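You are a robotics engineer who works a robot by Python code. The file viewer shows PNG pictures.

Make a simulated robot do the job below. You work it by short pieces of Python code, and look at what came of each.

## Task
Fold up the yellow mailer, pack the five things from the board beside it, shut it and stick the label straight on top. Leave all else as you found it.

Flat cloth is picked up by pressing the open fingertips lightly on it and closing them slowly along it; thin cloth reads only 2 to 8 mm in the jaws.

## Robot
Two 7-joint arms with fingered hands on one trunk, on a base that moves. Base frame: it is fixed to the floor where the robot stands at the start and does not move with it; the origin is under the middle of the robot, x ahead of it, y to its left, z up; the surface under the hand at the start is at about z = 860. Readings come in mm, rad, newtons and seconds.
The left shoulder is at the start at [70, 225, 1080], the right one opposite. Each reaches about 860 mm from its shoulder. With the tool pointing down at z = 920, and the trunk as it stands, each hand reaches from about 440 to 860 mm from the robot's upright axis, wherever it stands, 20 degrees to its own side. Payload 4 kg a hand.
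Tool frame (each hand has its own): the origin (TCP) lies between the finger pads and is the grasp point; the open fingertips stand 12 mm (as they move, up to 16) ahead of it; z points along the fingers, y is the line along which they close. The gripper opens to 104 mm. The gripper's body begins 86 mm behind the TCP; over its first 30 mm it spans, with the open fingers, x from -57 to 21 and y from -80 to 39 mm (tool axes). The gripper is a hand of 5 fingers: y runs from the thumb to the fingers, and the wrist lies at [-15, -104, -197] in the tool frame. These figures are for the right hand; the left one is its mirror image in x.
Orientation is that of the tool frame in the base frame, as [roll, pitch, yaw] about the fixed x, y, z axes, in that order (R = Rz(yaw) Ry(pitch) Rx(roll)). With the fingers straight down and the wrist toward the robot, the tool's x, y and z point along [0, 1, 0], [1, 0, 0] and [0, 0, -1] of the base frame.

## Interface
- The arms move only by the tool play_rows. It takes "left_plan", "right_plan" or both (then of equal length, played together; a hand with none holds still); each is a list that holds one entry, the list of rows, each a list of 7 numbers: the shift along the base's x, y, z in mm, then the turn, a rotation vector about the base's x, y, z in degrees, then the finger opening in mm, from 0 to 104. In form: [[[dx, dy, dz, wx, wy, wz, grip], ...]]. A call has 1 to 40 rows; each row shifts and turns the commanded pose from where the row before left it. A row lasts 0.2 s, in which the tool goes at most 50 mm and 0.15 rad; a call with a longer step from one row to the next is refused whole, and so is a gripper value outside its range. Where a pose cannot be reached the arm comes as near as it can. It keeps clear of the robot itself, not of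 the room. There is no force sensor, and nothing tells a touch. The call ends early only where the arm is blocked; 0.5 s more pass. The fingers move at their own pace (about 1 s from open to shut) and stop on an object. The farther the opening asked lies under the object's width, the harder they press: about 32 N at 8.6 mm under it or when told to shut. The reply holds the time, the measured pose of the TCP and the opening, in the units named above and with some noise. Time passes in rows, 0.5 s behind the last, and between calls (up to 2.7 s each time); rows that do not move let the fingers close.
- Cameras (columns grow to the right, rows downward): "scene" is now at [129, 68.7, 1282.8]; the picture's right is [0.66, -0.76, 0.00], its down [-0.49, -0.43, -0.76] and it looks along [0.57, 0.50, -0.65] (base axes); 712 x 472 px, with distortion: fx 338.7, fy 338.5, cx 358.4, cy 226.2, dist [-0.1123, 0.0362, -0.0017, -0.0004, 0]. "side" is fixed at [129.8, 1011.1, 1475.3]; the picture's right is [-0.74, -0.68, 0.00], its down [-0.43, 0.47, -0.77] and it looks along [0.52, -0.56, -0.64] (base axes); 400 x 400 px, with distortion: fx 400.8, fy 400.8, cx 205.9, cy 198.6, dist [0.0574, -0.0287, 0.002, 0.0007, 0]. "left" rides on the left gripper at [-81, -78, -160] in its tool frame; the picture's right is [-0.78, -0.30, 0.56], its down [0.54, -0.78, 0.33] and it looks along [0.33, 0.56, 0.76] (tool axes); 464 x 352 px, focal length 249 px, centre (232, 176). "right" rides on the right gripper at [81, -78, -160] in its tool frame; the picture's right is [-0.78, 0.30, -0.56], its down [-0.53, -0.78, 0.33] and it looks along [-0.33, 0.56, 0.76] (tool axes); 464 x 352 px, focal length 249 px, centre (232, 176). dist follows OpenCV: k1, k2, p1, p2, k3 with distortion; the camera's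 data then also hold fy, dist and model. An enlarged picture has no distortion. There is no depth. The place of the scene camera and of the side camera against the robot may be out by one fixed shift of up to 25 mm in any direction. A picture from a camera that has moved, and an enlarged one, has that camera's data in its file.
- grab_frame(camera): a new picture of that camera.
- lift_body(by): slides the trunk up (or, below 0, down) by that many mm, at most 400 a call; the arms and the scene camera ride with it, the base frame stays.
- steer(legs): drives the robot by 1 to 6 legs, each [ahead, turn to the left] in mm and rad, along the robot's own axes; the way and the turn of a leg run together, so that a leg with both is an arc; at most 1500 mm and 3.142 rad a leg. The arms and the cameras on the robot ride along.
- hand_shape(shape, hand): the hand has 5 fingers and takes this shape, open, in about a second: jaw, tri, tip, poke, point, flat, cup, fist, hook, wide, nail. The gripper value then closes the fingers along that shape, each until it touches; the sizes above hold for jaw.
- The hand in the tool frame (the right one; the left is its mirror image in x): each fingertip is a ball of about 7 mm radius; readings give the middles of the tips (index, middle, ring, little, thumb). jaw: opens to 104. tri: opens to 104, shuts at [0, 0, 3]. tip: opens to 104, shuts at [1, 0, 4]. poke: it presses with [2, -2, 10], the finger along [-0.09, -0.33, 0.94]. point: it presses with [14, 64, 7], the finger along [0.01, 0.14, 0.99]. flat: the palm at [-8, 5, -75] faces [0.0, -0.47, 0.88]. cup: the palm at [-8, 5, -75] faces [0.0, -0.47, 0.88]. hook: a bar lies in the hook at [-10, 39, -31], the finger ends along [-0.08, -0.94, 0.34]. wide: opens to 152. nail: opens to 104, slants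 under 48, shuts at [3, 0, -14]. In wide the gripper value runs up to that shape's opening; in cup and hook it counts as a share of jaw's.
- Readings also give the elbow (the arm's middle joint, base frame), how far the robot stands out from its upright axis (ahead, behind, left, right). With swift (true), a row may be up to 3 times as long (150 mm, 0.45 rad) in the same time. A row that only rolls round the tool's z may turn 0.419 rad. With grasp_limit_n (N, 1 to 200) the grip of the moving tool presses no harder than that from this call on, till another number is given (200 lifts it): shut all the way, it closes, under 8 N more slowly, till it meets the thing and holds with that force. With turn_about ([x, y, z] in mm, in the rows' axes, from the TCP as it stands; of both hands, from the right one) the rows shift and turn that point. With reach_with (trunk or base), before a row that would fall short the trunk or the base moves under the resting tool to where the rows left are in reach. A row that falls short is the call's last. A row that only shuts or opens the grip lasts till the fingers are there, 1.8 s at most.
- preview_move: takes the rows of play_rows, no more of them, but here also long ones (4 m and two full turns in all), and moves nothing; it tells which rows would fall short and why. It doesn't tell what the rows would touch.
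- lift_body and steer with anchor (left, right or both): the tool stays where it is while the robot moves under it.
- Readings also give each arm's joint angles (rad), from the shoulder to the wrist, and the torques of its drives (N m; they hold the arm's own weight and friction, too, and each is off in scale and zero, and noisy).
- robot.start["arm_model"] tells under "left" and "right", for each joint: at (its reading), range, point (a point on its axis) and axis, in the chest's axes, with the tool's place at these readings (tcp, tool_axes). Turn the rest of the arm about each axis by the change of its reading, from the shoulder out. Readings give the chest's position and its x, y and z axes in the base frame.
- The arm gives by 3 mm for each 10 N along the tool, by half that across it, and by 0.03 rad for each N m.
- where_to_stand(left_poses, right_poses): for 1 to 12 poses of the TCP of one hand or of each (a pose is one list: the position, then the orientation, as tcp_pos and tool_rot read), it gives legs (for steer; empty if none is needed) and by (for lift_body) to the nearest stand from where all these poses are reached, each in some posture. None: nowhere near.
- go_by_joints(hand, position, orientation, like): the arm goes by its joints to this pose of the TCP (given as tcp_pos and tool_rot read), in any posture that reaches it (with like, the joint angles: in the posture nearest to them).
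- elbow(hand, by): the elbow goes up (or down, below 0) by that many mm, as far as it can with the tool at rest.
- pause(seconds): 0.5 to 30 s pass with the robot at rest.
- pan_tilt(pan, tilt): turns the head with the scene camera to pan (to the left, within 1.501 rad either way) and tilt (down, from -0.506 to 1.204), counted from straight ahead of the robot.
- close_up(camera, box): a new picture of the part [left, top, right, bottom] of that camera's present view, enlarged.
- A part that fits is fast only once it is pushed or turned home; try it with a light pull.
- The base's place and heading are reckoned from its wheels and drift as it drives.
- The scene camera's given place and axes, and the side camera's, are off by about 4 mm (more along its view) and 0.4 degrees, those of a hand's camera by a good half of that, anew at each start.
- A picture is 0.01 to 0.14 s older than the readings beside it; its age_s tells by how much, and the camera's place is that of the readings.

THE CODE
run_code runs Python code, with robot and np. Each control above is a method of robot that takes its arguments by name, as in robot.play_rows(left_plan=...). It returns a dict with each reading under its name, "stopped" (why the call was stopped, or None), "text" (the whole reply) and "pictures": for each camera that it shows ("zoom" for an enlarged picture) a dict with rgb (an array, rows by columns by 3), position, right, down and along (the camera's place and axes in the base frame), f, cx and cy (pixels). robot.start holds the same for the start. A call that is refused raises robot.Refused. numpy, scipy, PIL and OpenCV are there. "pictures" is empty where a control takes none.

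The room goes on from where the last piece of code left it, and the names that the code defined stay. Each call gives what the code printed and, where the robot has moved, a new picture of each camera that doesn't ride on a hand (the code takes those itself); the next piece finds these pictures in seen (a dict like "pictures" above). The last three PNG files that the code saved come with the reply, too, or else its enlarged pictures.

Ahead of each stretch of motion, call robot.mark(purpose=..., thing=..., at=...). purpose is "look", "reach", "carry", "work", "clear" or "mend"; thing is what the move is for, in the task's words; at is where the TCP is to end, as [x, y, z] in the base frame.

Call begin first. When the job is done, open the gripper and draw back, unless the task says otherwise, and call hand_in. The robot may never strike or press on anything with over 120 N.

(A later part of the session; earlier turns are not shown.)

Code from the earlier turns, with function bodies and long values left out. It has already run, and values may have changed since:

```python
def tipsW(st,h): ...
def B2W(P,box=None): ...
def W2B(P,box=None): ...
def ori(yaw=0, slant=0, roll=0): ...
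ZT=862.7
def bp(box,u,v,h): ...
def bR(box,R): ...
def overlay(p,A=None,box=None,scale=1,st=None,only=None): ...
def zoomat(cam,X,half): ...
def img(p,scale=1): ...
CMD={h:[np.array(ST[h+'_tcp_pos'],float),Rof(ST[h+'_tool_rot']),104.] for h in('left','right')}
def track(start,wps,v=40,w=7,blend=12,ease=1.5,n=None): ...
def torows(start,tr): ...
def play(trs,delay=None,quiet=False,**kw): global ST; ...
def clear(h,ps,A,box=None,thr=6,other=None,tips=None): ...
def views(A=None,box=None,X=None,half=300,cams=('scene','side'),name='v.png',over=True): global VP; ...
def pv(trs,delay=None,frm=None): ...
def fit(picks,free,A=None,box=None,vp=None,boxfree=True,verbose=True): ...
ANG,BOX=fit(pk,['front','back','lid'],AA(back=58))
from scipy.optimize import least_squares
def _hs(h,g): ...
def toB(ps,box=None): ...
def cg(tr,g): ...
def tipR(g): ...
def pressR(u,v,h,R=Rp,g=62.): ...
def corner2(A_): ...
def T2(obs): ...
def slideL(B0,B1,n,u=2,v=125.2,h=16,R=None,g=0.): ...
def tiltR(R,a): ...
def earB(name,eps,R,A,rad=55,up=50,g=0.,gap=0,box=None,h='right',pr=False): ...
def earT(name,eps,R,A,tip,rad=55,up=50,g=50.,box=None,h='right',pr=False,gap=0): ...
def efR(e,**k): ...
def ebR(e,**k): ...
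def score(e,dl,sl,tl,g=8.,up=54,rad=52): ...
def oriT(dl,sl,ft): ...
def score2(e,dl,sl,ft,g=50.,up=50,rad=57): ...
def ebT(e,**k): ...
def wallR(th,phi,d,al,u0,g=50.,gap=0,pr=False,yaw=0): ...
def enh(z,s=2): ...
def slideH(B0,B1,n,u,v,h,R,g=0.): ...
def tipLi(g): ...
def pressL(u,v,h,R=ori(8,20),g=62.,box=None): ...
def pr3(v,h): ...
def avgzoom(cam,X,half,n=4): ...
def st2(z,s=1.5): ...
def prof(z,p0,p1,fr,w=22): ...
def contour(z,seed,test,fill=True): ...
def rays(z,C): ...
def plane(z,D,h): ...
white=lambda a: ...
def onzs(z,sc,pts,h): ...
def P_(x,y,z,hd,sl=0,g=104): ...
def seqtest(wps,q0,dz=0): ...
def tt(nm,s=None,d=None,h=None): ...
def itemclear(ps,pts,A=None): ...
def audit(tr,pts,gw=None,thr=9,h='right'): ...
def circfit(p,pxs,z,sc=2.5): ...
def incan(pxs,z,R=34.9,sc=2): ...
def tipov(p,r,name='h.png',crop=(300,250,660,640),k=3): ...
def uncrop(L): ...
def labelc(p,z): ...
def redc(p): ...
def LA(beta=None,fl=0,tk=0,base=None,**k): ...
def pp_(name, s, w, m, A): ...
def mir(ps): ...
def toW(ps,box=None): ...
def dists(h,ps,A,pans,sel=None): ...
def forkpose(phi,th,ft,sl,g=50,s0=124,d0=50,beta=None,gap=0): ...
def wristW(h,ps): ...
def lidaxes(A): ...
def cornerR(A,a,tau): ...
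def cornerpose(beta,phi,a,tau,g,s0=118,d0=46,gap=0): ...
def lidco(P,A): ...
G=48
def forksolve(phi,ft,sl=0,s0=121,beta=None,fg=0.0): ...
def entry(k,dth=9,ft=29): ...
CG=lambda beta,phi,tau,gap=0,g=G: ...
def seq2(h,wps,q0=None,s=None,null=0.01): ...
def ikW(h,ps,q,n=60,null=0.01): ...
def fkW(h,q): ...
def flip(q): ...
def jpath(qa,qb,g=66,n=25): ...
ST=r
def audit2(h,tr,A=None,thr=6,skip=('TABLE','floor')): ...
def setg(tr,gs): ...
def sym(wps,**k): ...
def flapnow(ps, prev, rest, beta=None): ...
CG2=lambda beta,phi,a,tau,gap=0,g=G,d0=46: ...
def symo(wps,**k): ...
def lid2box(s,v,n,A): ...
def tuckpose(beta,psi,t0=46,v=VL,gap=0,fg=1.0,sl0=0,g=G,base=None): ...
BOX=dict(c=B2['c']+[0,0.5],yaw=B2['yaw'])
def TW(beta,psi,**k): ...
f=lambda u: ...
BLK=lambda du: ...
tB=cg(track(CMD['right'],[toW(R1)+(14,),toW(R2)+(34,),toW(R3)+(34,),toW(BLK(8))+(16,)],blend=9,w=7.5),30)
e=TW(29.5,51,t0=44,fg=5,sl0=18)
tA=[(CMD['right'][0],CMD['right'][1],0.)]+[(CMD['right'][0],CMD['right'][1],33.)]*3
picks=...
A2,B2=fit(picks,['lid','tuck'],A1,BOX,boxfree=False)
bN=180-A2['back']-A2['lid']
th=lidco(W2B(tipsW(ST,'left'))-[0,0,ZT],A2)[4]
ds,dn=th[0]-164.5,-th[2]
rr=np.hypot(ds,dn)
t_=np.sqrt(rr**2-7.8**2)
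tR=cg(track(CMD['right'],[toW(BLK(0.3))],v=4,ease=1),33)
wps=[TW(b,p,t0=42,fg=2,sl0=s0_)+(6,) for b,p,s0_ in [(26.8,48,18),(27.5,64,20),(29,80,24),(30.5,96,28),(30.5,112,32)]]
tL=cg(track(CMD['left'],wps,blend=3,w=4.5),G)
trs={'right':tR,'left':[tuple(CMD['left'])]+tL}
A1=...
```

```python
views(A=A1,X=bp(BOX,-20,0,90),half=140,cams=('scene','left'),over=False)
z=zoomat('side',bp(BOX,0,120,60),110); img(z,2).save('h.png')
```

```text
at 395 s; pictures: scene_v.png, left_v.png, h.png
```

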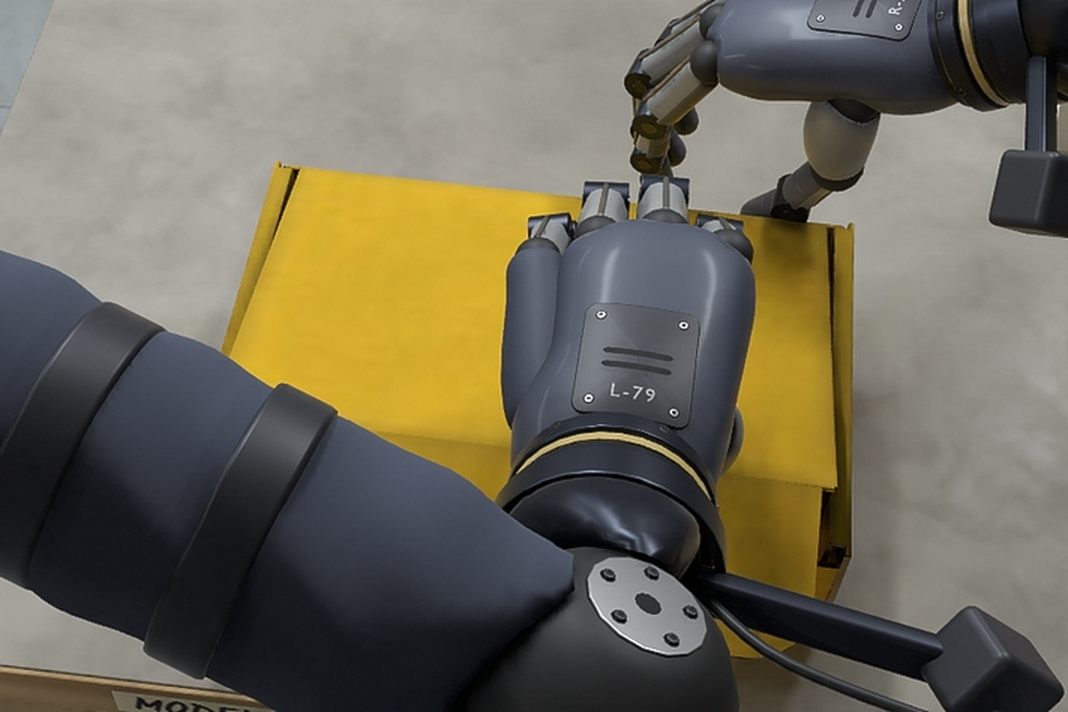

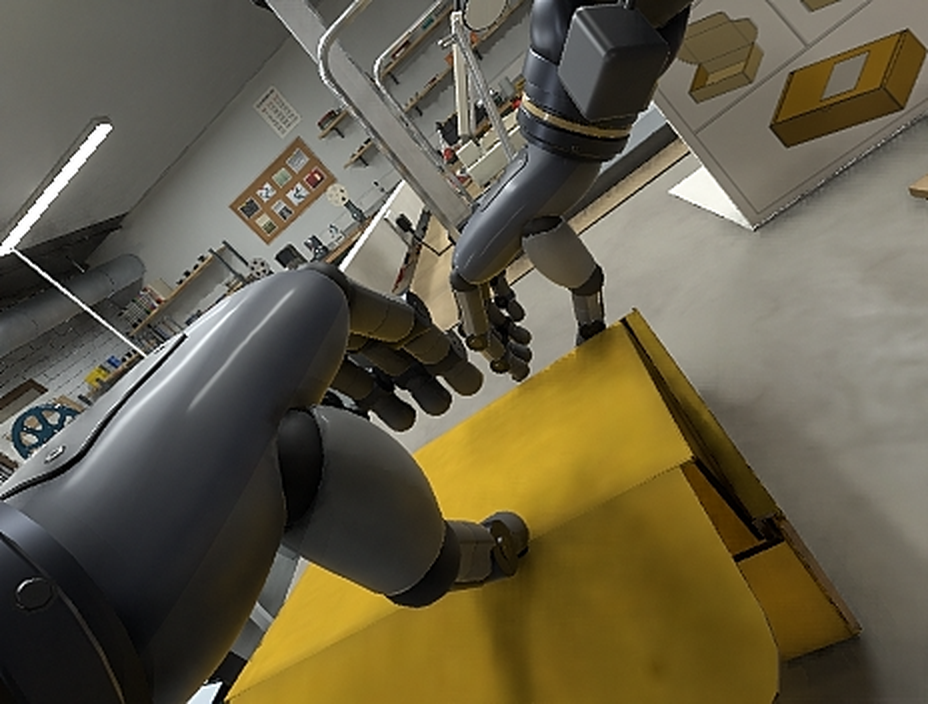

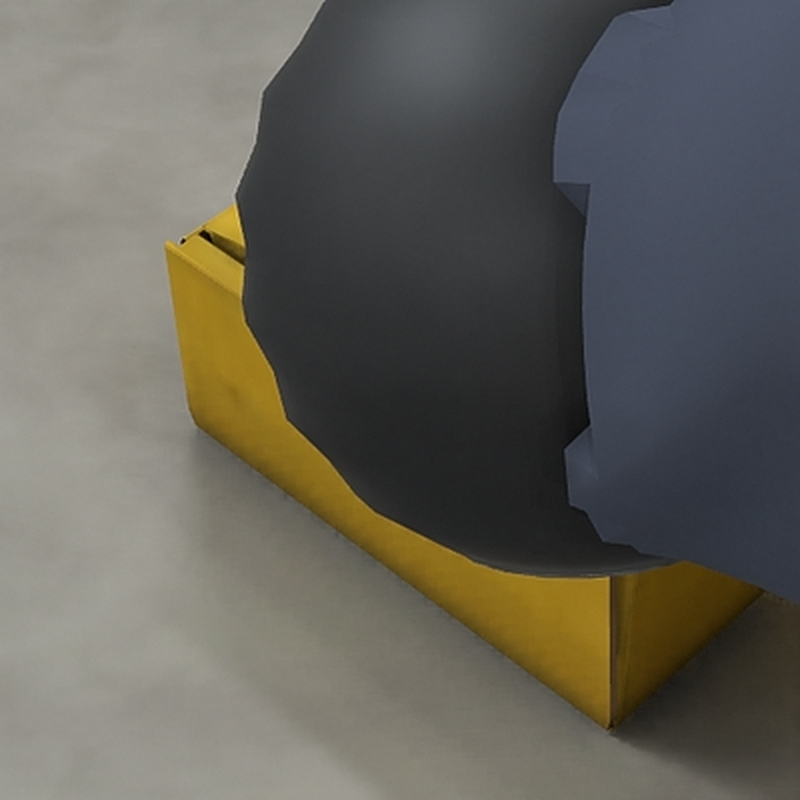

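```python
VP['side']=(z,2)
picks=[('scene',(837,487),'lid',(322.3,-118)),('scene',(298,168),'lid',(157.8,118)),('scene',(832,226),'lid',(157.8,-118)),('scene',(279,163),'outL',(85.8,202.5)),('scene',(853,225),'outR',(85.8,-202.5)),('scene',(760,659),'tuck',(390,-91)),('scene',(847,557),'front',(-157.6,-126)),
('left',(695,459),'lid',(322.3,-118)),('left',(225,700),'lid',(322.3,118)),('left',(858,636),'front',(-84.3,-126),-2.8),('left',(783,516),'front',(-157.6,-126)),('left',(636,309),'outR',(85.8,-202.5)),('left',(778,660),'tuck',(368,-113)),
('side',(610,730),'outL',(-85.8,128.5),-2.8),('side',(194,427),'outL',(85.8,128.5),-2.8),('side',(167,243),'outL',(85.8,202.5))]
A2,B2=fit(picks,['back','lid','tuck'],LA(19,90,30),BOX); print(180-A2['back']-A2['lid'])
views(A=A2,box=B2,X=bp(BOX,-20,0,90),half=140,cams=('scene','left','right'))
for h in('right','left'): print(h,lidco(W2B(tipsW(ST,h),B2)-[0,0,ZT],A2))
```

```text
box [509.6  543.73] 0.26 {'back': 92.5, 'lid': 75.6, 'tuck': 25.6} res mm [ 2.03  2.9   2.82  0.46  1.18  3.57  3.51  2.61  1.48  3.5   2.98  3.05 13.92  1.72  1.45  1.64]
11.909022285125758
right [[-19.4 -41.3   3.6]
 [-34.4 -46.    7.2]
 [-50.5 -50.8  15.8]
 [-61.6 -56.5  30.8]
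 [-15.7 -87.2  -9.1]]
left [[121.4 -56.8  53.5]
 [120.7 -40.   53.3]
 [123.  -22.9  55.9]
 [129.   -8.4  66.8]
 [168.1 -49.8  10.2]]
at 395 s; pictures: scene_v.png, left_v.png, right_v.png
```

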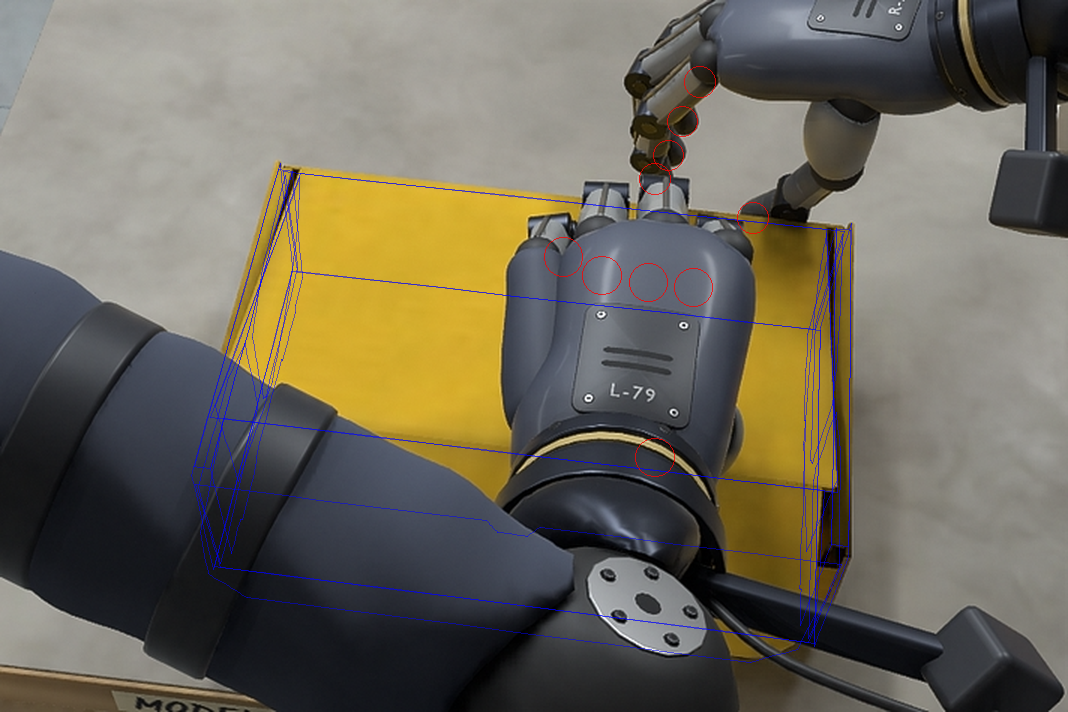

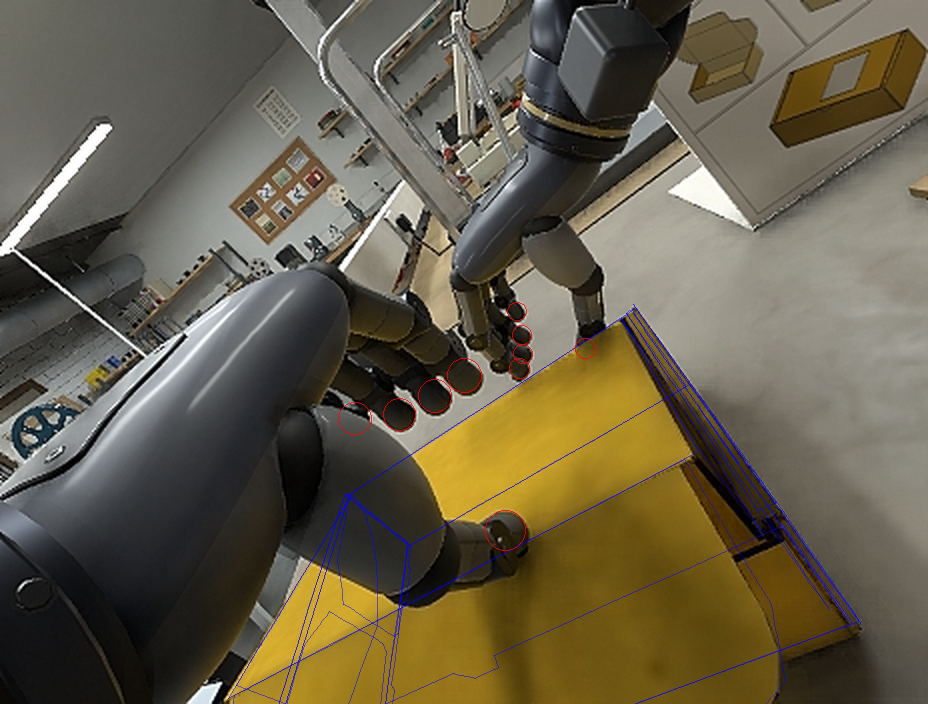

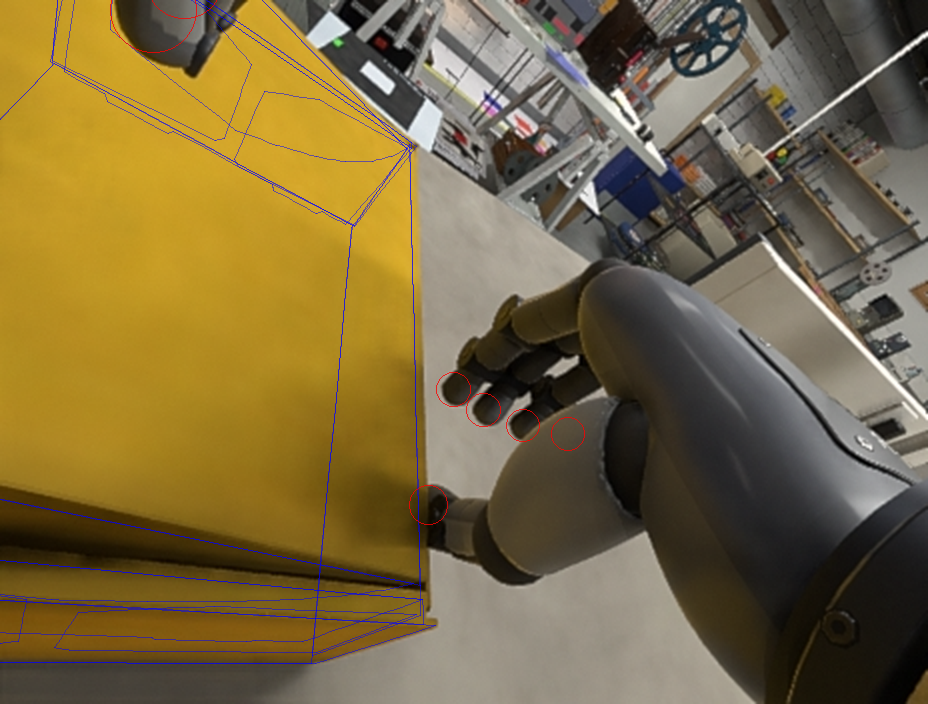

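```python
BOX=dict(c=B2['c'],yaw=B2['yaw']); ANG.update(back=92,lid=76,tuck=26)
GO=104; N_,C_,r_,T_=_hs('left',GO)
for sl in (-10,-15,-20):
    R_=ori(0,sl); P=C_@R_.T
    for nm in('index','middle','ring'):
        m=np.array([n.startswith(nm) for n in N_]); o=np.argsort(P[m][:,2]); print(sl,nm,np.c_[P[m][o][::3,2],(P[m][:,0]+r_[m])[o][::3]].round().tolist())
def backpose(u,h,sl=-15,v=-68):   # u of the fingers' backs, h of the fingertip centres
    R_=ori(0,sl); P=C_@R_.T; m=np.array([n.startswith(('index','middle','ring')) for n in N_])&(C_[:,2]>-42)
    return (np.array([u-(P[m][:,0]+r_[m]).max(),v,h-(T_[1]@R_.T)[2]]),R_,GO)
for u,h in[(-165,170),(-165,75),(-150,70),(-60,90)]:
    ps=backpose(u,h); print(u,h,toW(ps)[0].round(),wristW('left',ps),clear('left',toW(ps),ANG,thr=-9,other=CMD['right']))
seqL=[(CMD['left'][0]+[-25,0,70],CMD['left'][1],60)]+[toW(backpose(u,h)) for u,h in[(-165,170),(-165,75),(-150,70),(-60,90)]]
r_p=robot.preview_move(left_plan=[torows(CMD['left'],seqL)]); print(r_p['text'][:500]); seq2('left',[(str(i),p) for i,p in enumerate(seqL)])
```

```text
-10 index [[-14.0, 64.0], [6.0, 63.0], [18.0, 62.0], [31.0, 60.0], [52.0, 57.0], [74.0, 53.0]]
-10 middle [[-14.0, 64.0], [5.0, 63.0], [18.0, 64.0], [31.0, 64.0], [54.0, 59.0], [76.0, 54.0]]
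-10 ring [[-10.0, 66.0], [10.0, 65.0], [22.0, 63.0], [34.0, 61.0], [55.0, 56.0], [77.0, 51.0]]
-15 index [[-19.0, 63.0], [1.0, 64.0], [13.0, 63.0], [26.0, 63.0], [48.0, 61.0], [70.0, 59.0]]
-15 middle [[-19.0, 63.0], [0.0, 64.0], [13.0, 65.0], [26.0, 67.0], [49.0, 64.0], [72.0, 61.0]]
-15 ring [[-15.0, 65.0], [5.0, 65.0], [17.0, 64.0], [29.0, 63.0], [51.0, 61.0], [73.0, 58.0]]
-20 index [[-24.0, 61.0], [-4.0, 64.0], [9.0, 64.0], [21.0, 65.0], [43.0, 65.0], [65.0, 65.0]]
-20 middle [[-24.0, 61.0], [-4.0, 63.0], [8.0, 66.0], [21.0, 69.0], [44.0, 68.0], [67.0, 67.0]]
-20 ring [[-20.0, 63.0], [-0.0, 66.0], [12.0, 66.0], [24.0, 66.0], [46.0, 65.0], [68.0, 64.0]]
-165 170 [ 278.  475. 1052.] (array([ 229.,  489., 1269.]), 322) 
-165 75 [278. 475. 957.] (array([ 229.,  489., 1174.]), 344) 
-150 70 [293. 475. 952.] (array([ 244.,  490., 1169.]), 355) 
-60 90 [383. 475. 972.] (array([ 334.,  490., 1189.]), 413) 
every row is in reach
left fingertips at the last pose, as now bent (base frame): [[413.0, 471.0, 961.0], [413.0, 488.0, 961.0], [414.0, 505.0, 965.0], [420.0, 519.0, 976.0], [352.0, 477.0, 978.0]]
  0 [ 1.03  0.27 -1.55  2.15 -0.17 -1.79  1.47] 0.0 0.22 [ 278.  816. 1134.]
  1 [ 1.6   0.14 -1.7   2.19  1.17 -1.61  2.  ] 16.3 0.02 [ 333.  780. 1308.]
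  2 [ 1.41  0.13 -1.89  2.11  0.9  -1.53  2.01] 0.0 0.32 [ 328.  776. 1242.]
  3 [ 1.36  0.16 -1.85  2.07  0.87 -1.54  1.94] 0.0 0.42 [ 323.  784. 1227.]
  4 [ 1.39  0.2  -1.74  1.84  0.96 -1.45  1.66] 0.0 0.47 [ 323.  797. 1238.]
at 395 s; pictures: scene, side
```

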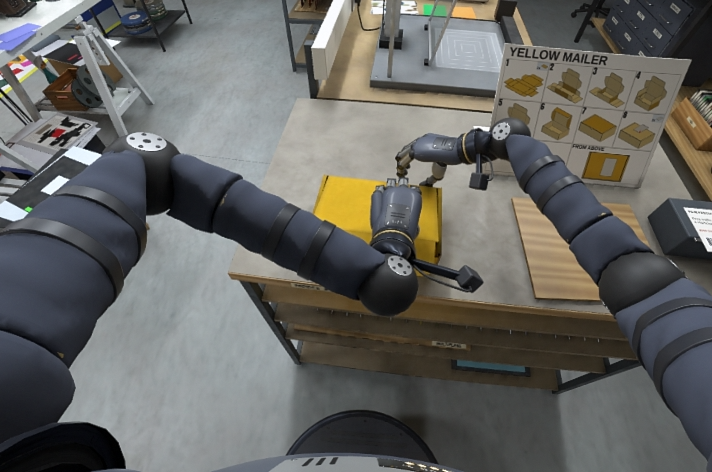

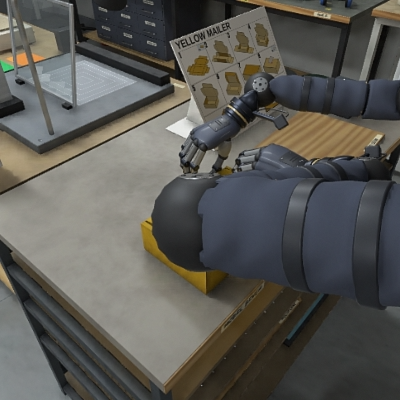

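```python
c0=CMD['left']; e=toW(backpose(-105,185,sl=5))
tL=track(c0,[(c0[0]+[-18,-3,42],bR(BOX,ori(0,24)),58,16),e+(30,)],blend=9,w=7)
audit2('left',tL,ANG,thr=3)
if pv({'left':tL}):
    robot.mark(purpose='mend',thing="the tuck's free edge, after the thumb slipped on its face",at=list(toW(backpose(-150,80))[0]))
    r=play({'left':tL})
    views(A=ANG,X=bp(BOX,-20,0,90),half=140,cams=('scene','left','right'))
```

```text
8 rows; every row is in reach left 
t 397.4 stopped: None base [-39.2, 498.3, 0.075] chest z 1297.9
left [338.2, 474.7, 1046.4] [3.055, 0.0, 1.569] grip 96.2 jaw 
   q [1.325, 0.147, -1.628, 2.206, 0.618, -1.895, 1.838] tau [13.18, -1.32, 8.53, 1.09, -0.7, -0.28, 0.06] elbow [322.0, 779.6, 1217.5]
right [610.0, 479.7, 930.9] [2.873, 0.032, 2.864] grip 34.8 jaw 
   q [0.883, 0.36, -0.829, 1.023, 1.546, -0.969, -1.059] tau [18.65, 1.85, 4.08, 4.82, 0.6, 0.38, 0.0] elbow [298.2, 196.9, 1108.6]
left off [-0.27 -0.25 -0.34] [-0.    0.04 -0.37] tips [[-5.4, 57.8, 3.3], [11.0, 59.1, 4.1], [27.8, 59.8, 0.8], [43.0, 58.5, -19.3], [-0.2, -58.3, 2.1]]
right off [0.13 1.12 0.97] [-0.1   0.13 -0.05] tips
at 398 s; pictures: scene, side, scene_v.png, left_v.png, right_v.png
```

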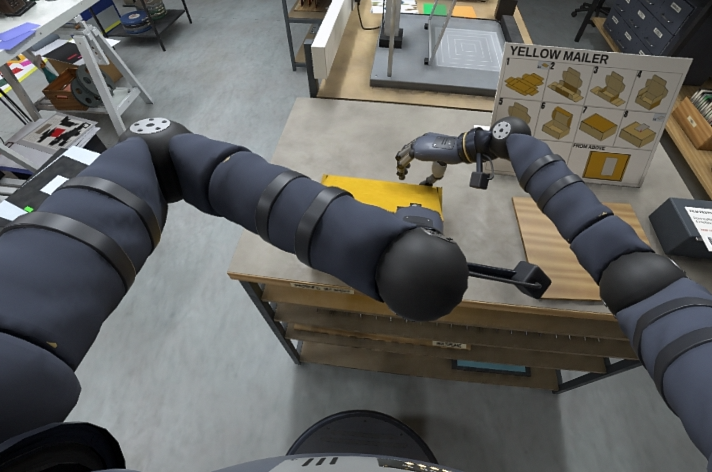

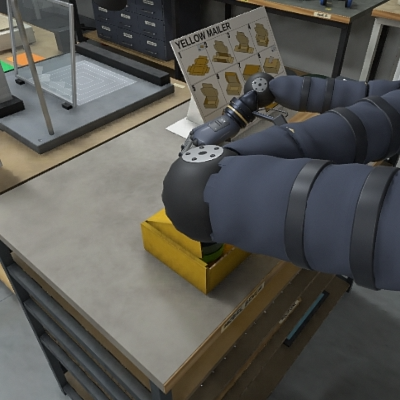

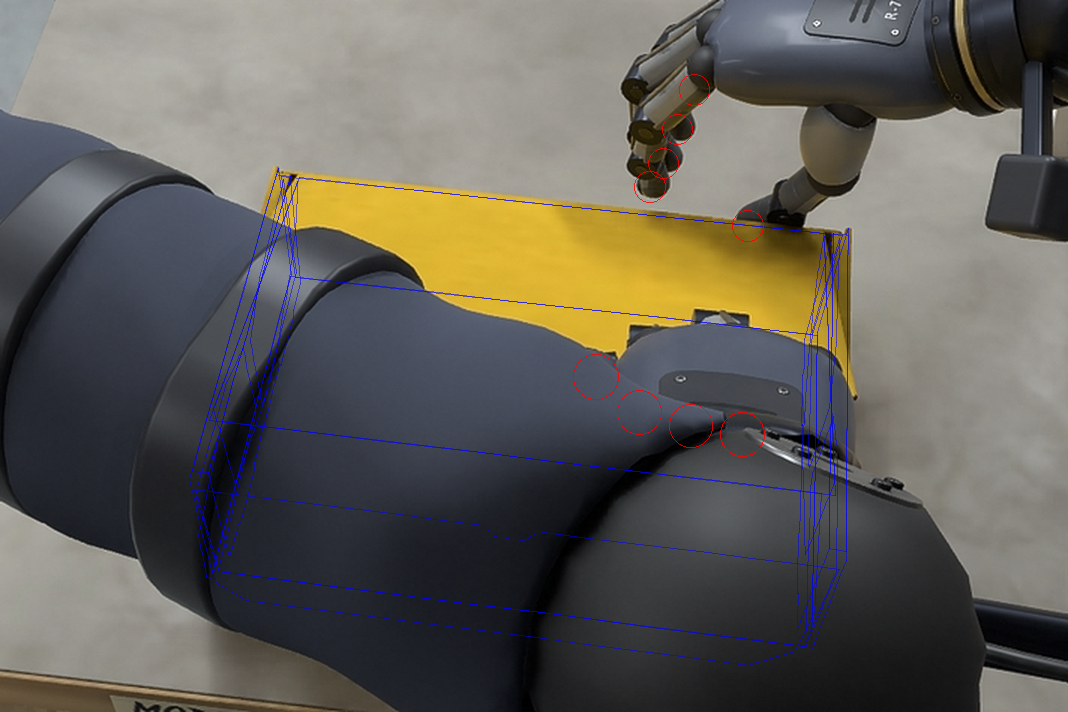

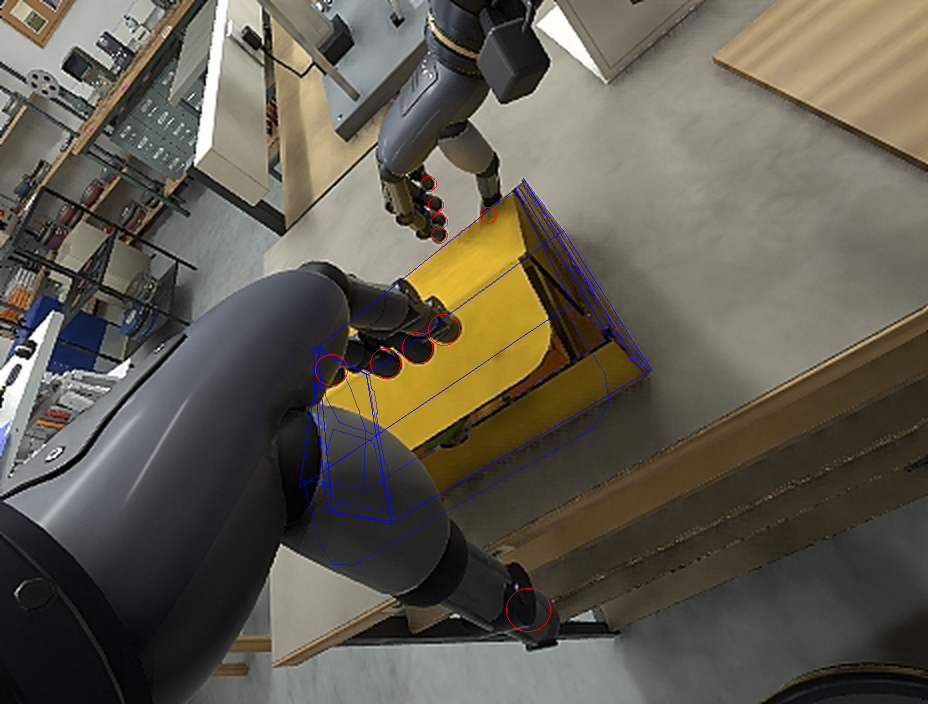

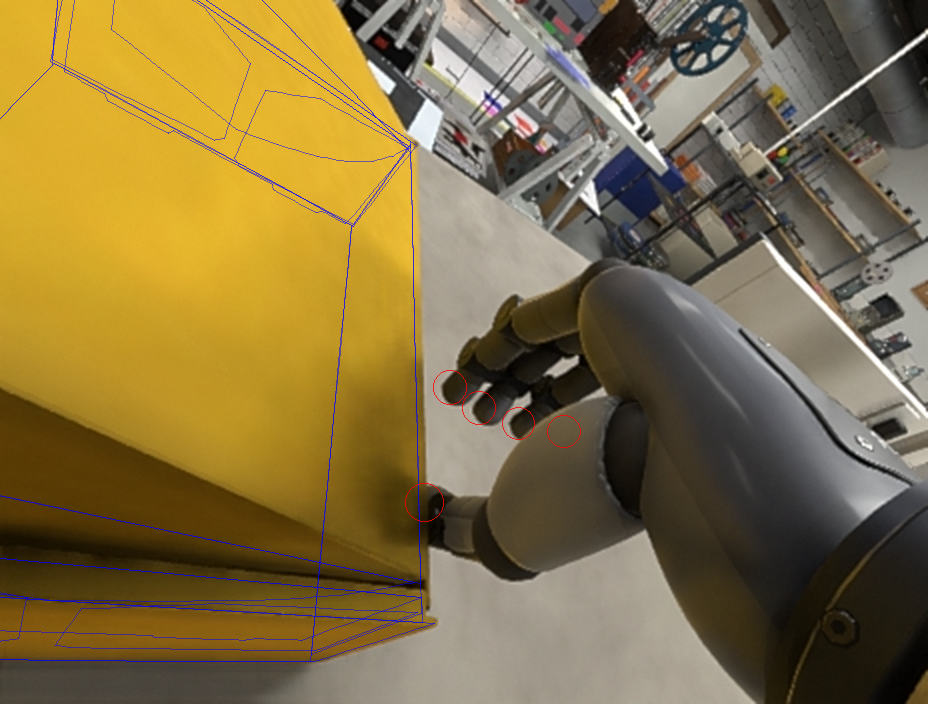

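```python
import inspect
picks=[('scene',(856,398),'lid',(322.3,-118)),('left',(525,258),'lid',(322.3,-118)),('left',(585,315),'flR',(293.3,-181.4)),('left',(548,352),'tuck',(383,-107))]
A1,_=fit(picks,['lid','tuck'],LA(31,89.5,27),BOX,boxfree=False)
print(180-A1['back']-A1['lid'])
views(A=A1,X=bp(BOX,-20,0,90),half=220,cams=('scene','side','left'))
```

```text
box [509.6  543.73] 0.26 {'lid': 61.3, 'tuck': 24.8} res mm [1.17 4.85 1.7  4.58]
26.723538836450963
at 401 s; pictures: scene_v.png, side_v.png, left_v.png
```

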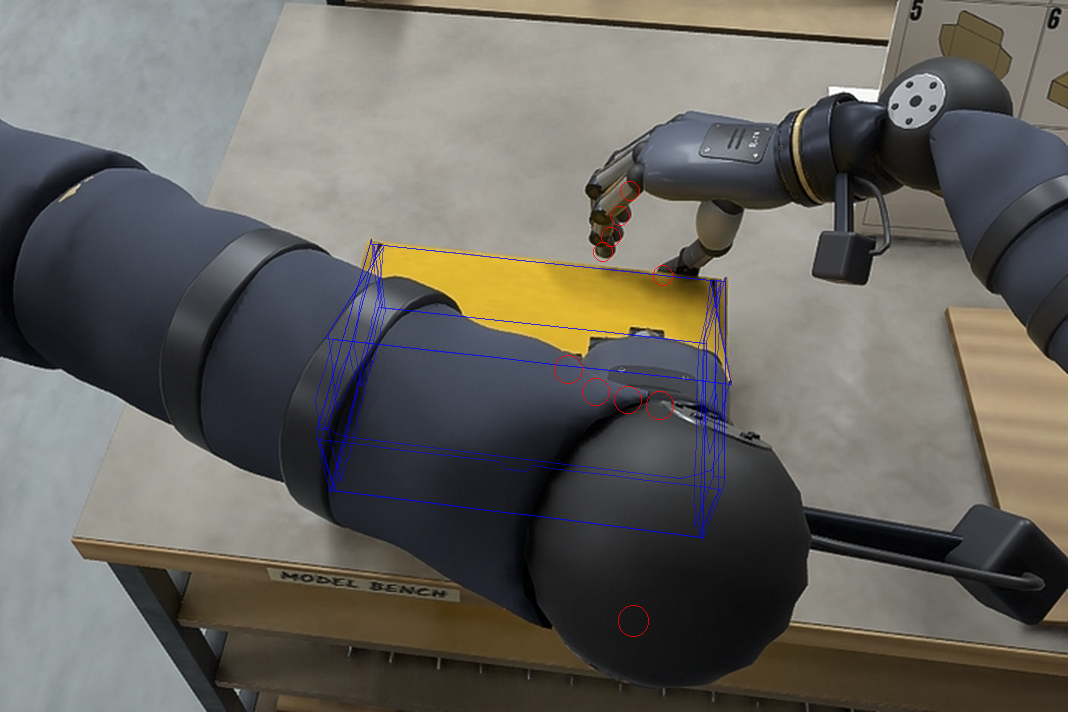

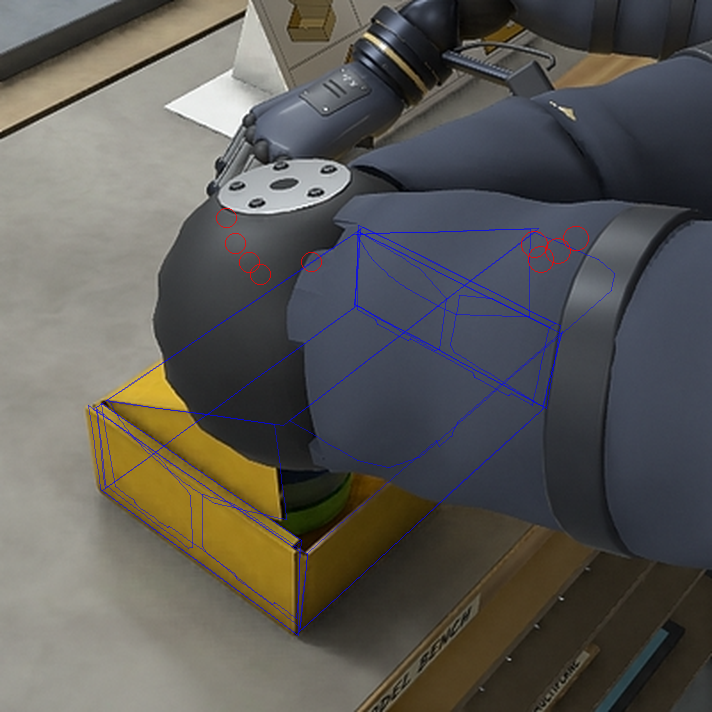

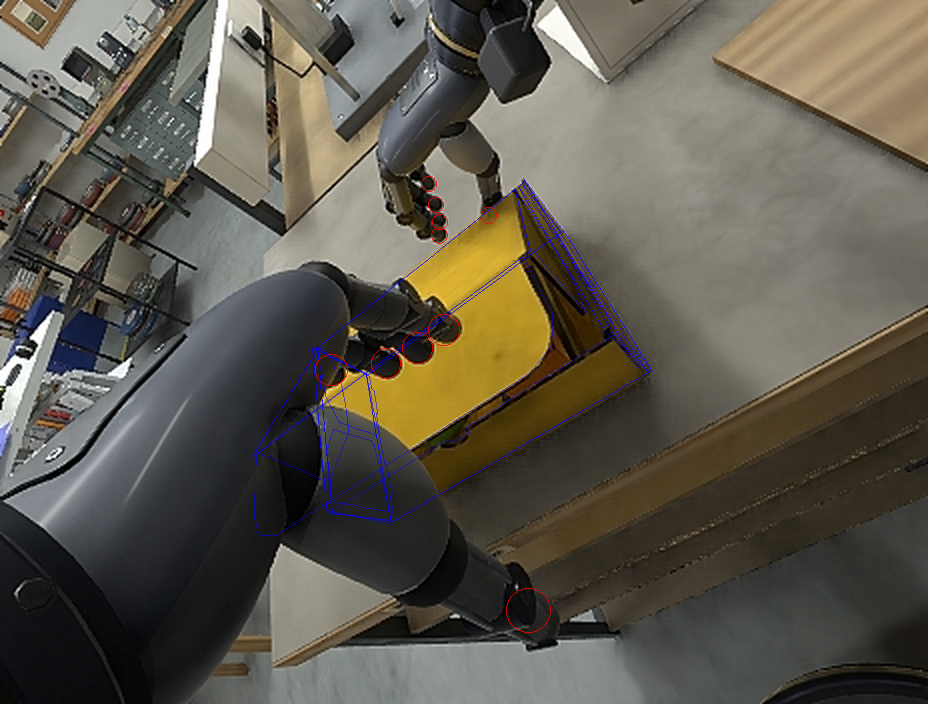

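```python
ANG=dict(A1); print(GO, CMD['left'][0],CMD['left'][2], ST['left_joint angles'])
print('hinge',pp_('lid',0,0,0,ANG),'crease',pp_('lid',164.5,0,0,ANG),'edge',pp_('tuck',67.7,0,0,ANG))
def chain(u,h,A=None):
    A=A or ANG
    f=lambda x: pp_('tuck',67.7,0,0,LA(x[0],89.5,x[1],A))[[0,2]]-[u,h]
    return least_squares(f,[30,70],bounds=([-5,1],[90,170])).x
def force(b,ps,fr=0.02):
    A=LA(b,89.5,ps); H=pp_('lid',0,0,0,A)/1e3; C=pp_('lid',164.5,0,0,A)/1e3; E=pp_('tuck',67.7,0,0,A)/1e3
    Mt=min(0.23,0.23*(ps-25)/37); Ml=0.0063*(b-27)+fr
    F=np.linalg.solve([[C[2]-E[2],C[0]-E[0]],[E[2]-H[2],-(H[0]-E[0])]],[Mt,Ml]); return np.hypot(*F).round(1),np.degrees(np.arctan2(F[1],F[0])).round(1)
for u,h in [(-130,149),(-126,144),(-121,132),(-112,120),(-98,111),(-82,107),(-68,106),(-68,80)]:
    b,ps=chain(u,h); print(u,h,round(b,1),round(ps,1),force(b,ps))
CP=np.array([0,61.5,-16.])
def LP(u,h,sl,v=-68,g=104,cp=None):
    R=ori(0,sl); return (np.array([u,v,h])-R@(CP if cp is None else cp),R,g)
for sl in(-26,-16,-5):
    ps=LP(0,0,sl); N,C,r,T=_hs('left',104); P=C@ps[1].T+ps[0]
    for n in('index','middle','ring'):
        m=np.array([x.startswith(n) for x in N]); o=np.argsort(P[m][:,2]); print(sl,n,[(round(a),round(b,1)) for a,b in zip(P[m][o][::2,2],(P[m][:,0]+r[m])[o][::2])])
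```

```text
104 [ 338.47  474.95 1046.74] 104.0 [1.325, 0.147, -1.628, 2.206, 0.618, -1.895, 1.838]
hinge [81.73  0.   72.06] crease [-65.19   0.   146.03] edge [-132.86    0.    148.29]
-130 149 28.9 30.9 (np.float64(1.8), np.float64(15.5))
-126 144 30.9 41.5 (np.float64(3.4), np.float64(15.7))
-121 132 31.5 54.1 (np.float64(4.5), np.float64(13.6))
-112 120 32.3 68.4 (np.float64(4.7), np.float64(10.6))
-98 111 33.7 84.4 (np.float64(4.0), np.float64(7.4))
-82 107 35.6 99.3 (np.float64(3.6), np.float64(5.1))
-68 106 37.0 111.2 (np.float64(3.5), np.float64(3.8))
-68 80 27.3 114.3 (np.float64(3.4), np.float64(0.5))
-26 index [(-17, np.float64(-3.9)), (-4, np.float64(-1.3)), (3, np.float64(0.0)), (15, np.float64(2.4)), (28, np.float64(4.3)), (35, np.float64(5.1)), (50, np.float64(6.7)), (64, np.float64(8.4))]
-26 middle [(-17, np.float64(-4.1)), (-4, np.float64(-1.5)), (2, np.float64(-0.2)), (15, np.float64(4.3)), (27, np.float64(8.3)), (35, np.float64(8.8)), (50, np.float64(9.9)), (66, np.float64(10.9))]
-26 ring [(-13, np.float64(-1.5)), (0, np.float64(1.1)), (6, np.float64(2.4)), (18, np.float64(4.2)), (31, np.float64(5.6)), (38, np.float64(6.1)), (53, np.float64(7.2)), (68, np.float64(8.2))]
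-16 index [(-18, np.float64(-0.8)), (-5, np.float64(-0.5)), (2, np.float64(-0.4)), (14, np.float64(-0.2)), (27, np.float64(-0.5)), (34, np.float64(-1.0)), (48, np.float64(-1.8)), (63, np.float64(-2.7))]
-16 middle [(-19, np.float64(-1.0)), (-6, np.float64(-0.7)), (1, np.float64(-0.5)), (14, np.float64(1.8)), (27, np.float64(3.6)), (34, np.float64(2.8)), (50, np.float64(1.1)), (65, np.float64(-0.5))]
-16 ring [(-15, np.float64(0.9)), (-1, np.float64(1.2)), (5, np.float64(1.4)), (17, np.float64(1.1)), (30, np.float64(0.3)), (37, np.float64(-0.5)), (52, np.float64(-2.0)), (66, np.float64(-3.5))]
-5 index [(-19, np.float64(2.8)), (-6, np.float64(0.6)), (0, np.float64(-0.5)), (12, np.float64(-2.7)), (24, np.float64(-5.4)), (31, np.float64(-7.2)), (45, np.float64(-10.9)), (59, np.float64(-14.5))]
-5 middle [(-20, np.float64(2.7)), (-7, np.float64(0.5)), (0, np.float64(-0.6)), (12, np.float64(-0.7)), (25, np.float64(-1.4)), (32, np.float64(-3.6)), (47, np.float64(-8.2)), (62, np.float64(-12.8))]
-5 ring [(-15, np.float64(3.8)), (-3, np.float64(1.6)), (4, np.float64(0.5)), (16, np.float64(-2.1)), (27, np.float64(-5.2)), (34, np.float64(-7.3)), (49, np.float64(-11.6)), (63, np.float64(-15.9))]
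at 401 s; pictures: none, as the robot has not moved
```

```python
W=lambda *a,**k: toW(LP(*a,**k))
app=[W(-146,185,-14),W(-141,153,-28)]
push=[W(-130,149,-28),W(-125,144,-28),W(-119,132,-27),W(-110,120,-25),W(-96,111,-21),W(-80,107,-18),W(-67,106,-16)]
tr=track(CMD['left'],app+push,v=15,w=5,blend=5)
pv({'left':tr})
seq2('left',[(str(i),w) for i,w in enumerate(app+push+[W(-68,80,-10)])])
for ps in track(CMD['left'],app,v=15,w=5,blend=5): print(toB(ps)[0].round(), dists('left',toB(ps),ANG,['lid','tuck']), clear('left',ps,ANG,thr=3,other=CMD['right']))
print([ (j['range']) for j in robot.start['arm_model']['left']['joints']] if 'joints' in robot.start['arm_model']['left'] else robot.start['arm_model']['left'].keys())
```

```text
15 rows; every row is in reach left 
  0 [ 1.65  0.15 -1.75  2.15  1.17 -1.54  1.97] 0.0 0.18 [ 334.  782. 1320.]
  1 [ 1.61  0.19 -1.75  1.98  1.38 -1.42  1.75] 0.0 0.38 [ 332.  795. 1308.]
  2 [ 1.6   0.19 -1.75  1.94  1.38 -1.41  1.71] 0.0 0.55 [ 332.  795. 1305.]
  3 [ 1.59  0.19 -1.75  1.92  1.36 -1.41  1.7 ] 0.0 0.58 [ 332.  796. 1300.]
  4 [ 1.56  0.19 -1.77  1.91  1.31 -1.41  1.69] 0.0 0.59 [ 332.  795. 1289.]
  5 [ 1.52  0.19 -1.77  1.9   1.24 -1.41  1.7 ] 0.0 0.59 [ 332.  795. 1276.]
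  6 [ 1.47  0.19 -1.77  1.89  1.12 -1.43  1.71] 0.0 0.58 [ 330.  795. 1260.]
  7 [ 1.44  0.19 -1.77  1.87  1.04 -1.43  1.69] 0.0 0.58 [ 329.  795. 1250.]
  8 [ 1.41  0.19 -1.75  1.85  0.99 -1.44  1.67] 0.0 0.57 [ 327.  796. 1242.]
  9 [ 1.3   0.19 -1.78  1.87  0.76 -1.47  1.73] 0.0 0.53 [ 319.  795. 1205.]
[-174.  -68.  184.] (27.388620263297895, 'tuck', 'middletip') 
[-182.  -68.  184.] (23.021839449525807, 'tuck', 'middletip') 
[-191.  -68.  184.] (18.289726348815147, 'tuck', 'middletip') 
[-200.  -68.  184.] (15.92920647600953, 'tuck', 'middletip') 
[-208.  -68.  184.] (16.963306754278797, 'tuck', 'middletip') 
[-208.  -68.  179.] (13.41847178112651, 'tuck', 'middletip') 
[-205.  -68.  174.] (9.262668436274271, 'tuck', 'ringtip') 
[-204.  -68.  169.] (7.411037072474307, 'tuck', 'ringtip') 
[-203.  -68.  168.] (5.8958754211913895, 'tuck', 'littletip') 
dict_keys(['at', 'range', 'point', 'axis', 'slides', 'tcp', 'tool_axes'])
at 403 s; pictures: scene, side
```

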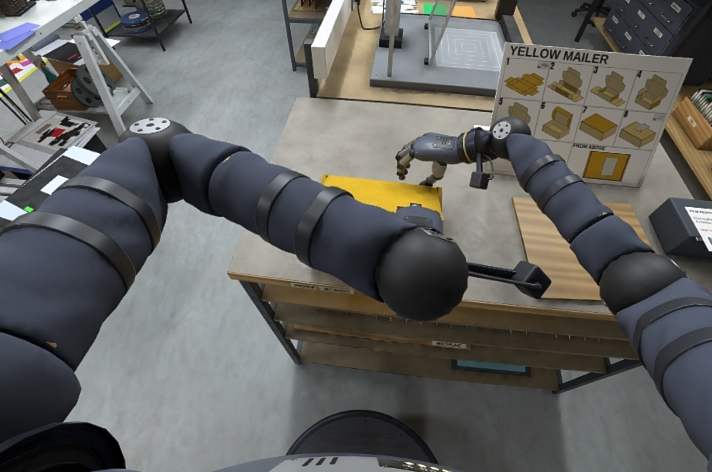

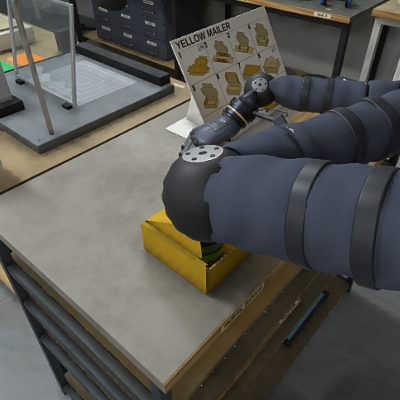

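```python
CP=np.array([0,62.6,-12.])
app=[W(-147,188,-14),W(-140,149,-28)]
tr=track(CMD['left'],app,v=25,w=6,blend=6)
print(min(dists('left',toB(ps),ANG,['lid','tuck'])[0] for ps in tr))
robot.mark(purpose='reach',thing='tuck flap of the mailer lid',at=[float(x) for x in app[-1][0]])
if pv({'left':tr}): play({'left':tr})
views(A=ANG,X=bp(BOX,-60,-40,110),half=160,cams=('scene','left'))
z=zoomat('left',B2W(pp_('tuck',67.7,-60,0,ANG)+[0,0,ZT],BOX),70); overlay(z,ANG,BOX,2,ST,only=['tuck','lid']).save('z.png')
```

```text
4.564914231968208
8 rows; every row is in reach left 
t 404.8 stopped: None base [-39.2, 498.3, 0.075] chest z 1296.3
left [310.3, 476.6, 1031.9] [-2.655, 0.008, 1.573] grip 96.1 jaw 
   q [1.403, 0.215, -1.552, 1.974, 1.255, -1.628, 1.674] tau [15.37, -0.07, 9.09, 0.14, -0.35, 0.14, 0.03] elbow [327.0, 801.2, 1243.5]
right [609.9, 479.4, 930.9] [2.873, 0.032, 2.864] grip 33.6 jaw 
   q [0.885, 0.361, -0.829, 1.026, 1.546, -0.97, -1.056] tau [19.25, 1.54, 3.85, 5.09, 0.68, 0.14, 0.05] elbow [298.6, 196.5, 1107.9]
left off [1.29 1.79 1.41] [-0.46 -0.12 -0.14] tips [[-5.4, 57.8, 3.3], [10.9, 58.0, 4.1], [27.8, 59.8, 0.8], [43.0, 58.5, -19.3], [0.1, -60.4, 2.5]]
right off [0.03 0.82 0.97] [-0.1   0.13 -0.05] tips
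at 406 s; pictures: scene, side, scene_v.png, left_v.png, z.png
```

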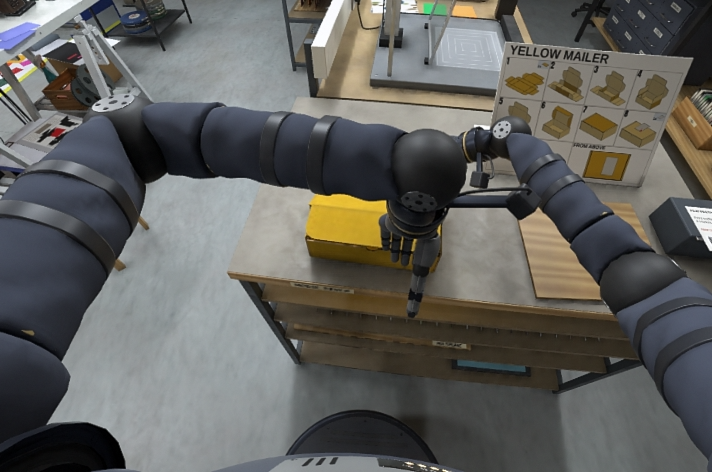

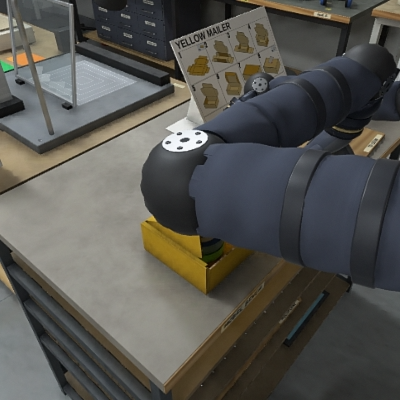

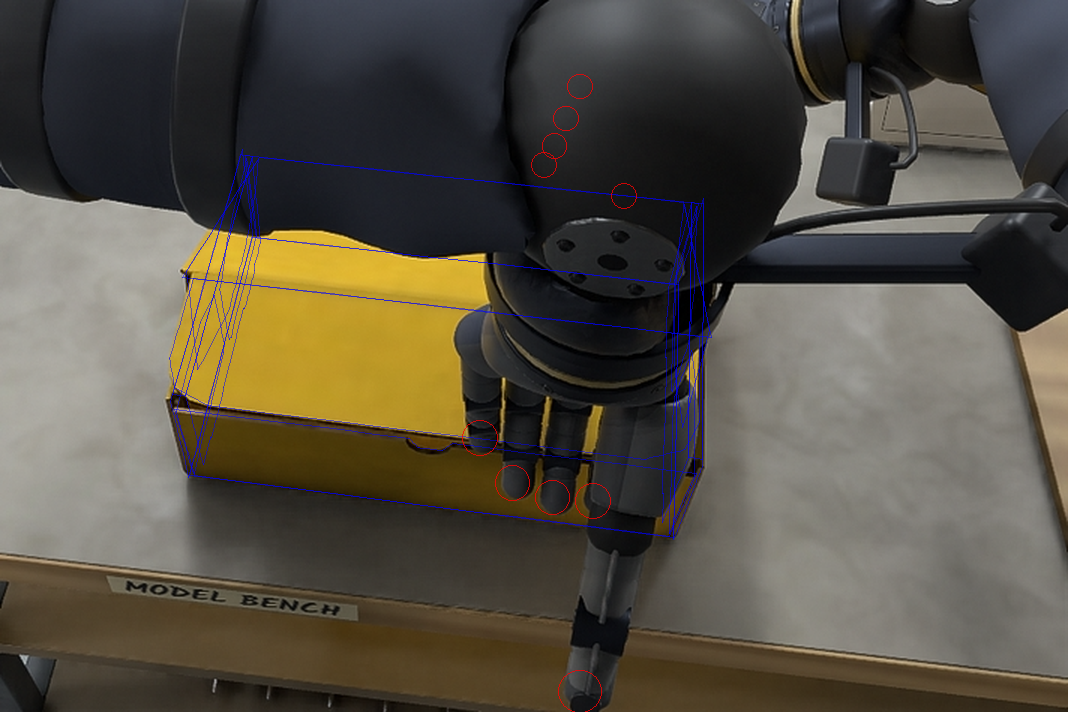

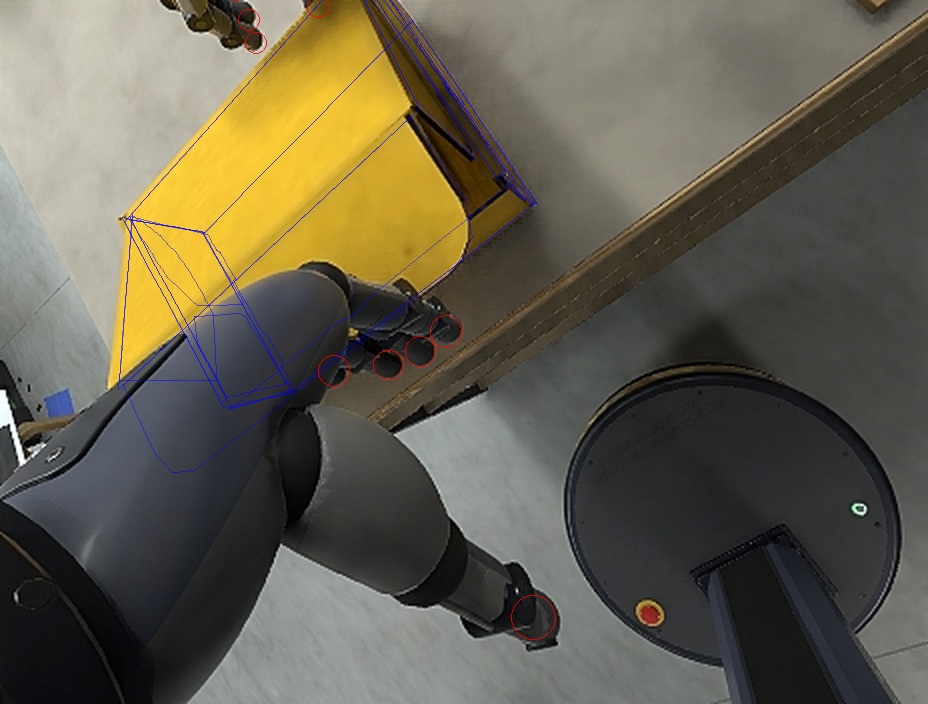

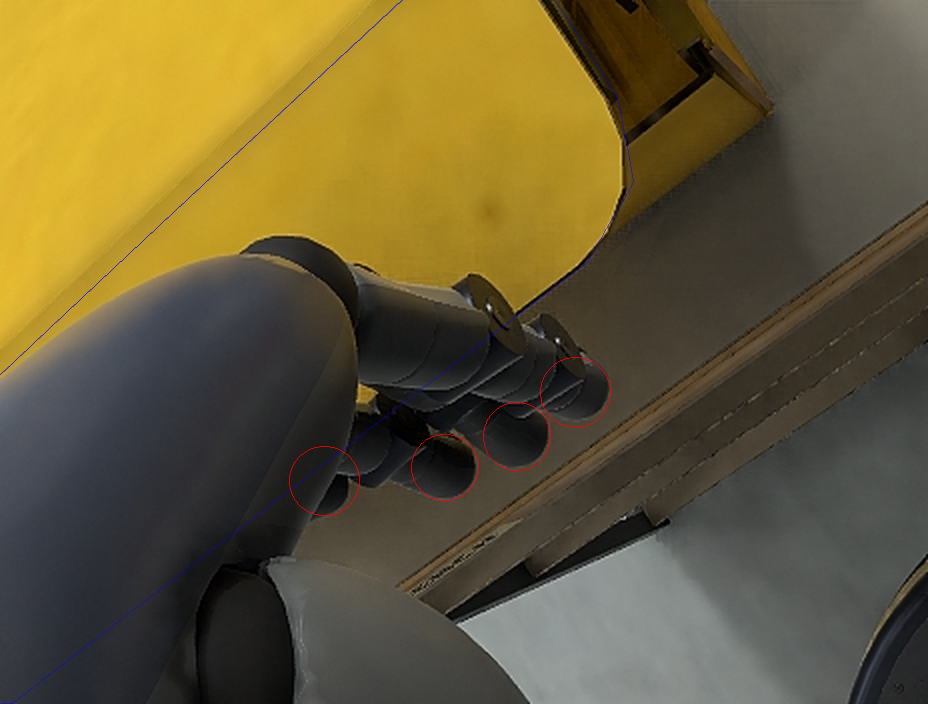

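```python
push1=[W(-130,148,-28),W(-124,143,-28),W(-118,131,-27),W(-109,119,-25)]
tr=track(CMD['left'],push1,v=6,w=3,blend=3)
robot.mark(purpose='work',thing='fold the tuck flap of the mailer lid',at=[float(x) for x in push1[-1][0]])
if pv({'left':tr}): play({'left':tr})
b,ps=chain(-109,119); A2=LA(b,89.5,ps); print(b,ps)
views(A=A2,X=bp(BOX,-60,-20,110),half=160,cams=('scene','left'))
```

```text
10 rows; every row is in reach left 
t 408.8 stopped: None base [-39.2, 498.3, 0.075] chest z 1296.4
left [337.5, 477.0, 999.3] [-2.704, 0.009, 1.57] grip 99.1 jaw 
   q [1.361, 0.22, -1.606, 1.901, 1.147, -1.562, 1.613] tau [16.13, 1.39, 8.94, -0.48, -1.23, -0.06, 0.1] elbow [322.3, 802.4, 1230.3]
right [610.8, 479.7, 932.3] [2.873, 0.034, 2.864] grip 33.9 jaw 
   q [0.887, 0.361, -0.829, 1.025, 1.546, -0.97, -1.058] tau [18.54, 0.97, 3.49, 4.92, 0.6, 0.0, 0.11] elbow [298.6, 196.5, 1107.9]
left off [-1.61  2.05  2.02] [-0.52  0.07 -0.31] tips [[-5.4, 57.8, 3.3], [10.9, 58.0, 4.1], [27.7, 60.2, -0.2], [43.0, 58.5, -19.3], [0.1, -60.4, 2.5]]
right off [0.93 1.12 2.37] [-0.13  0.02 -0.05] tips 
32.944196788731944 71.84510830028616
at 409 s; pictures: scene, side, scene_v.png, left_v.png
```

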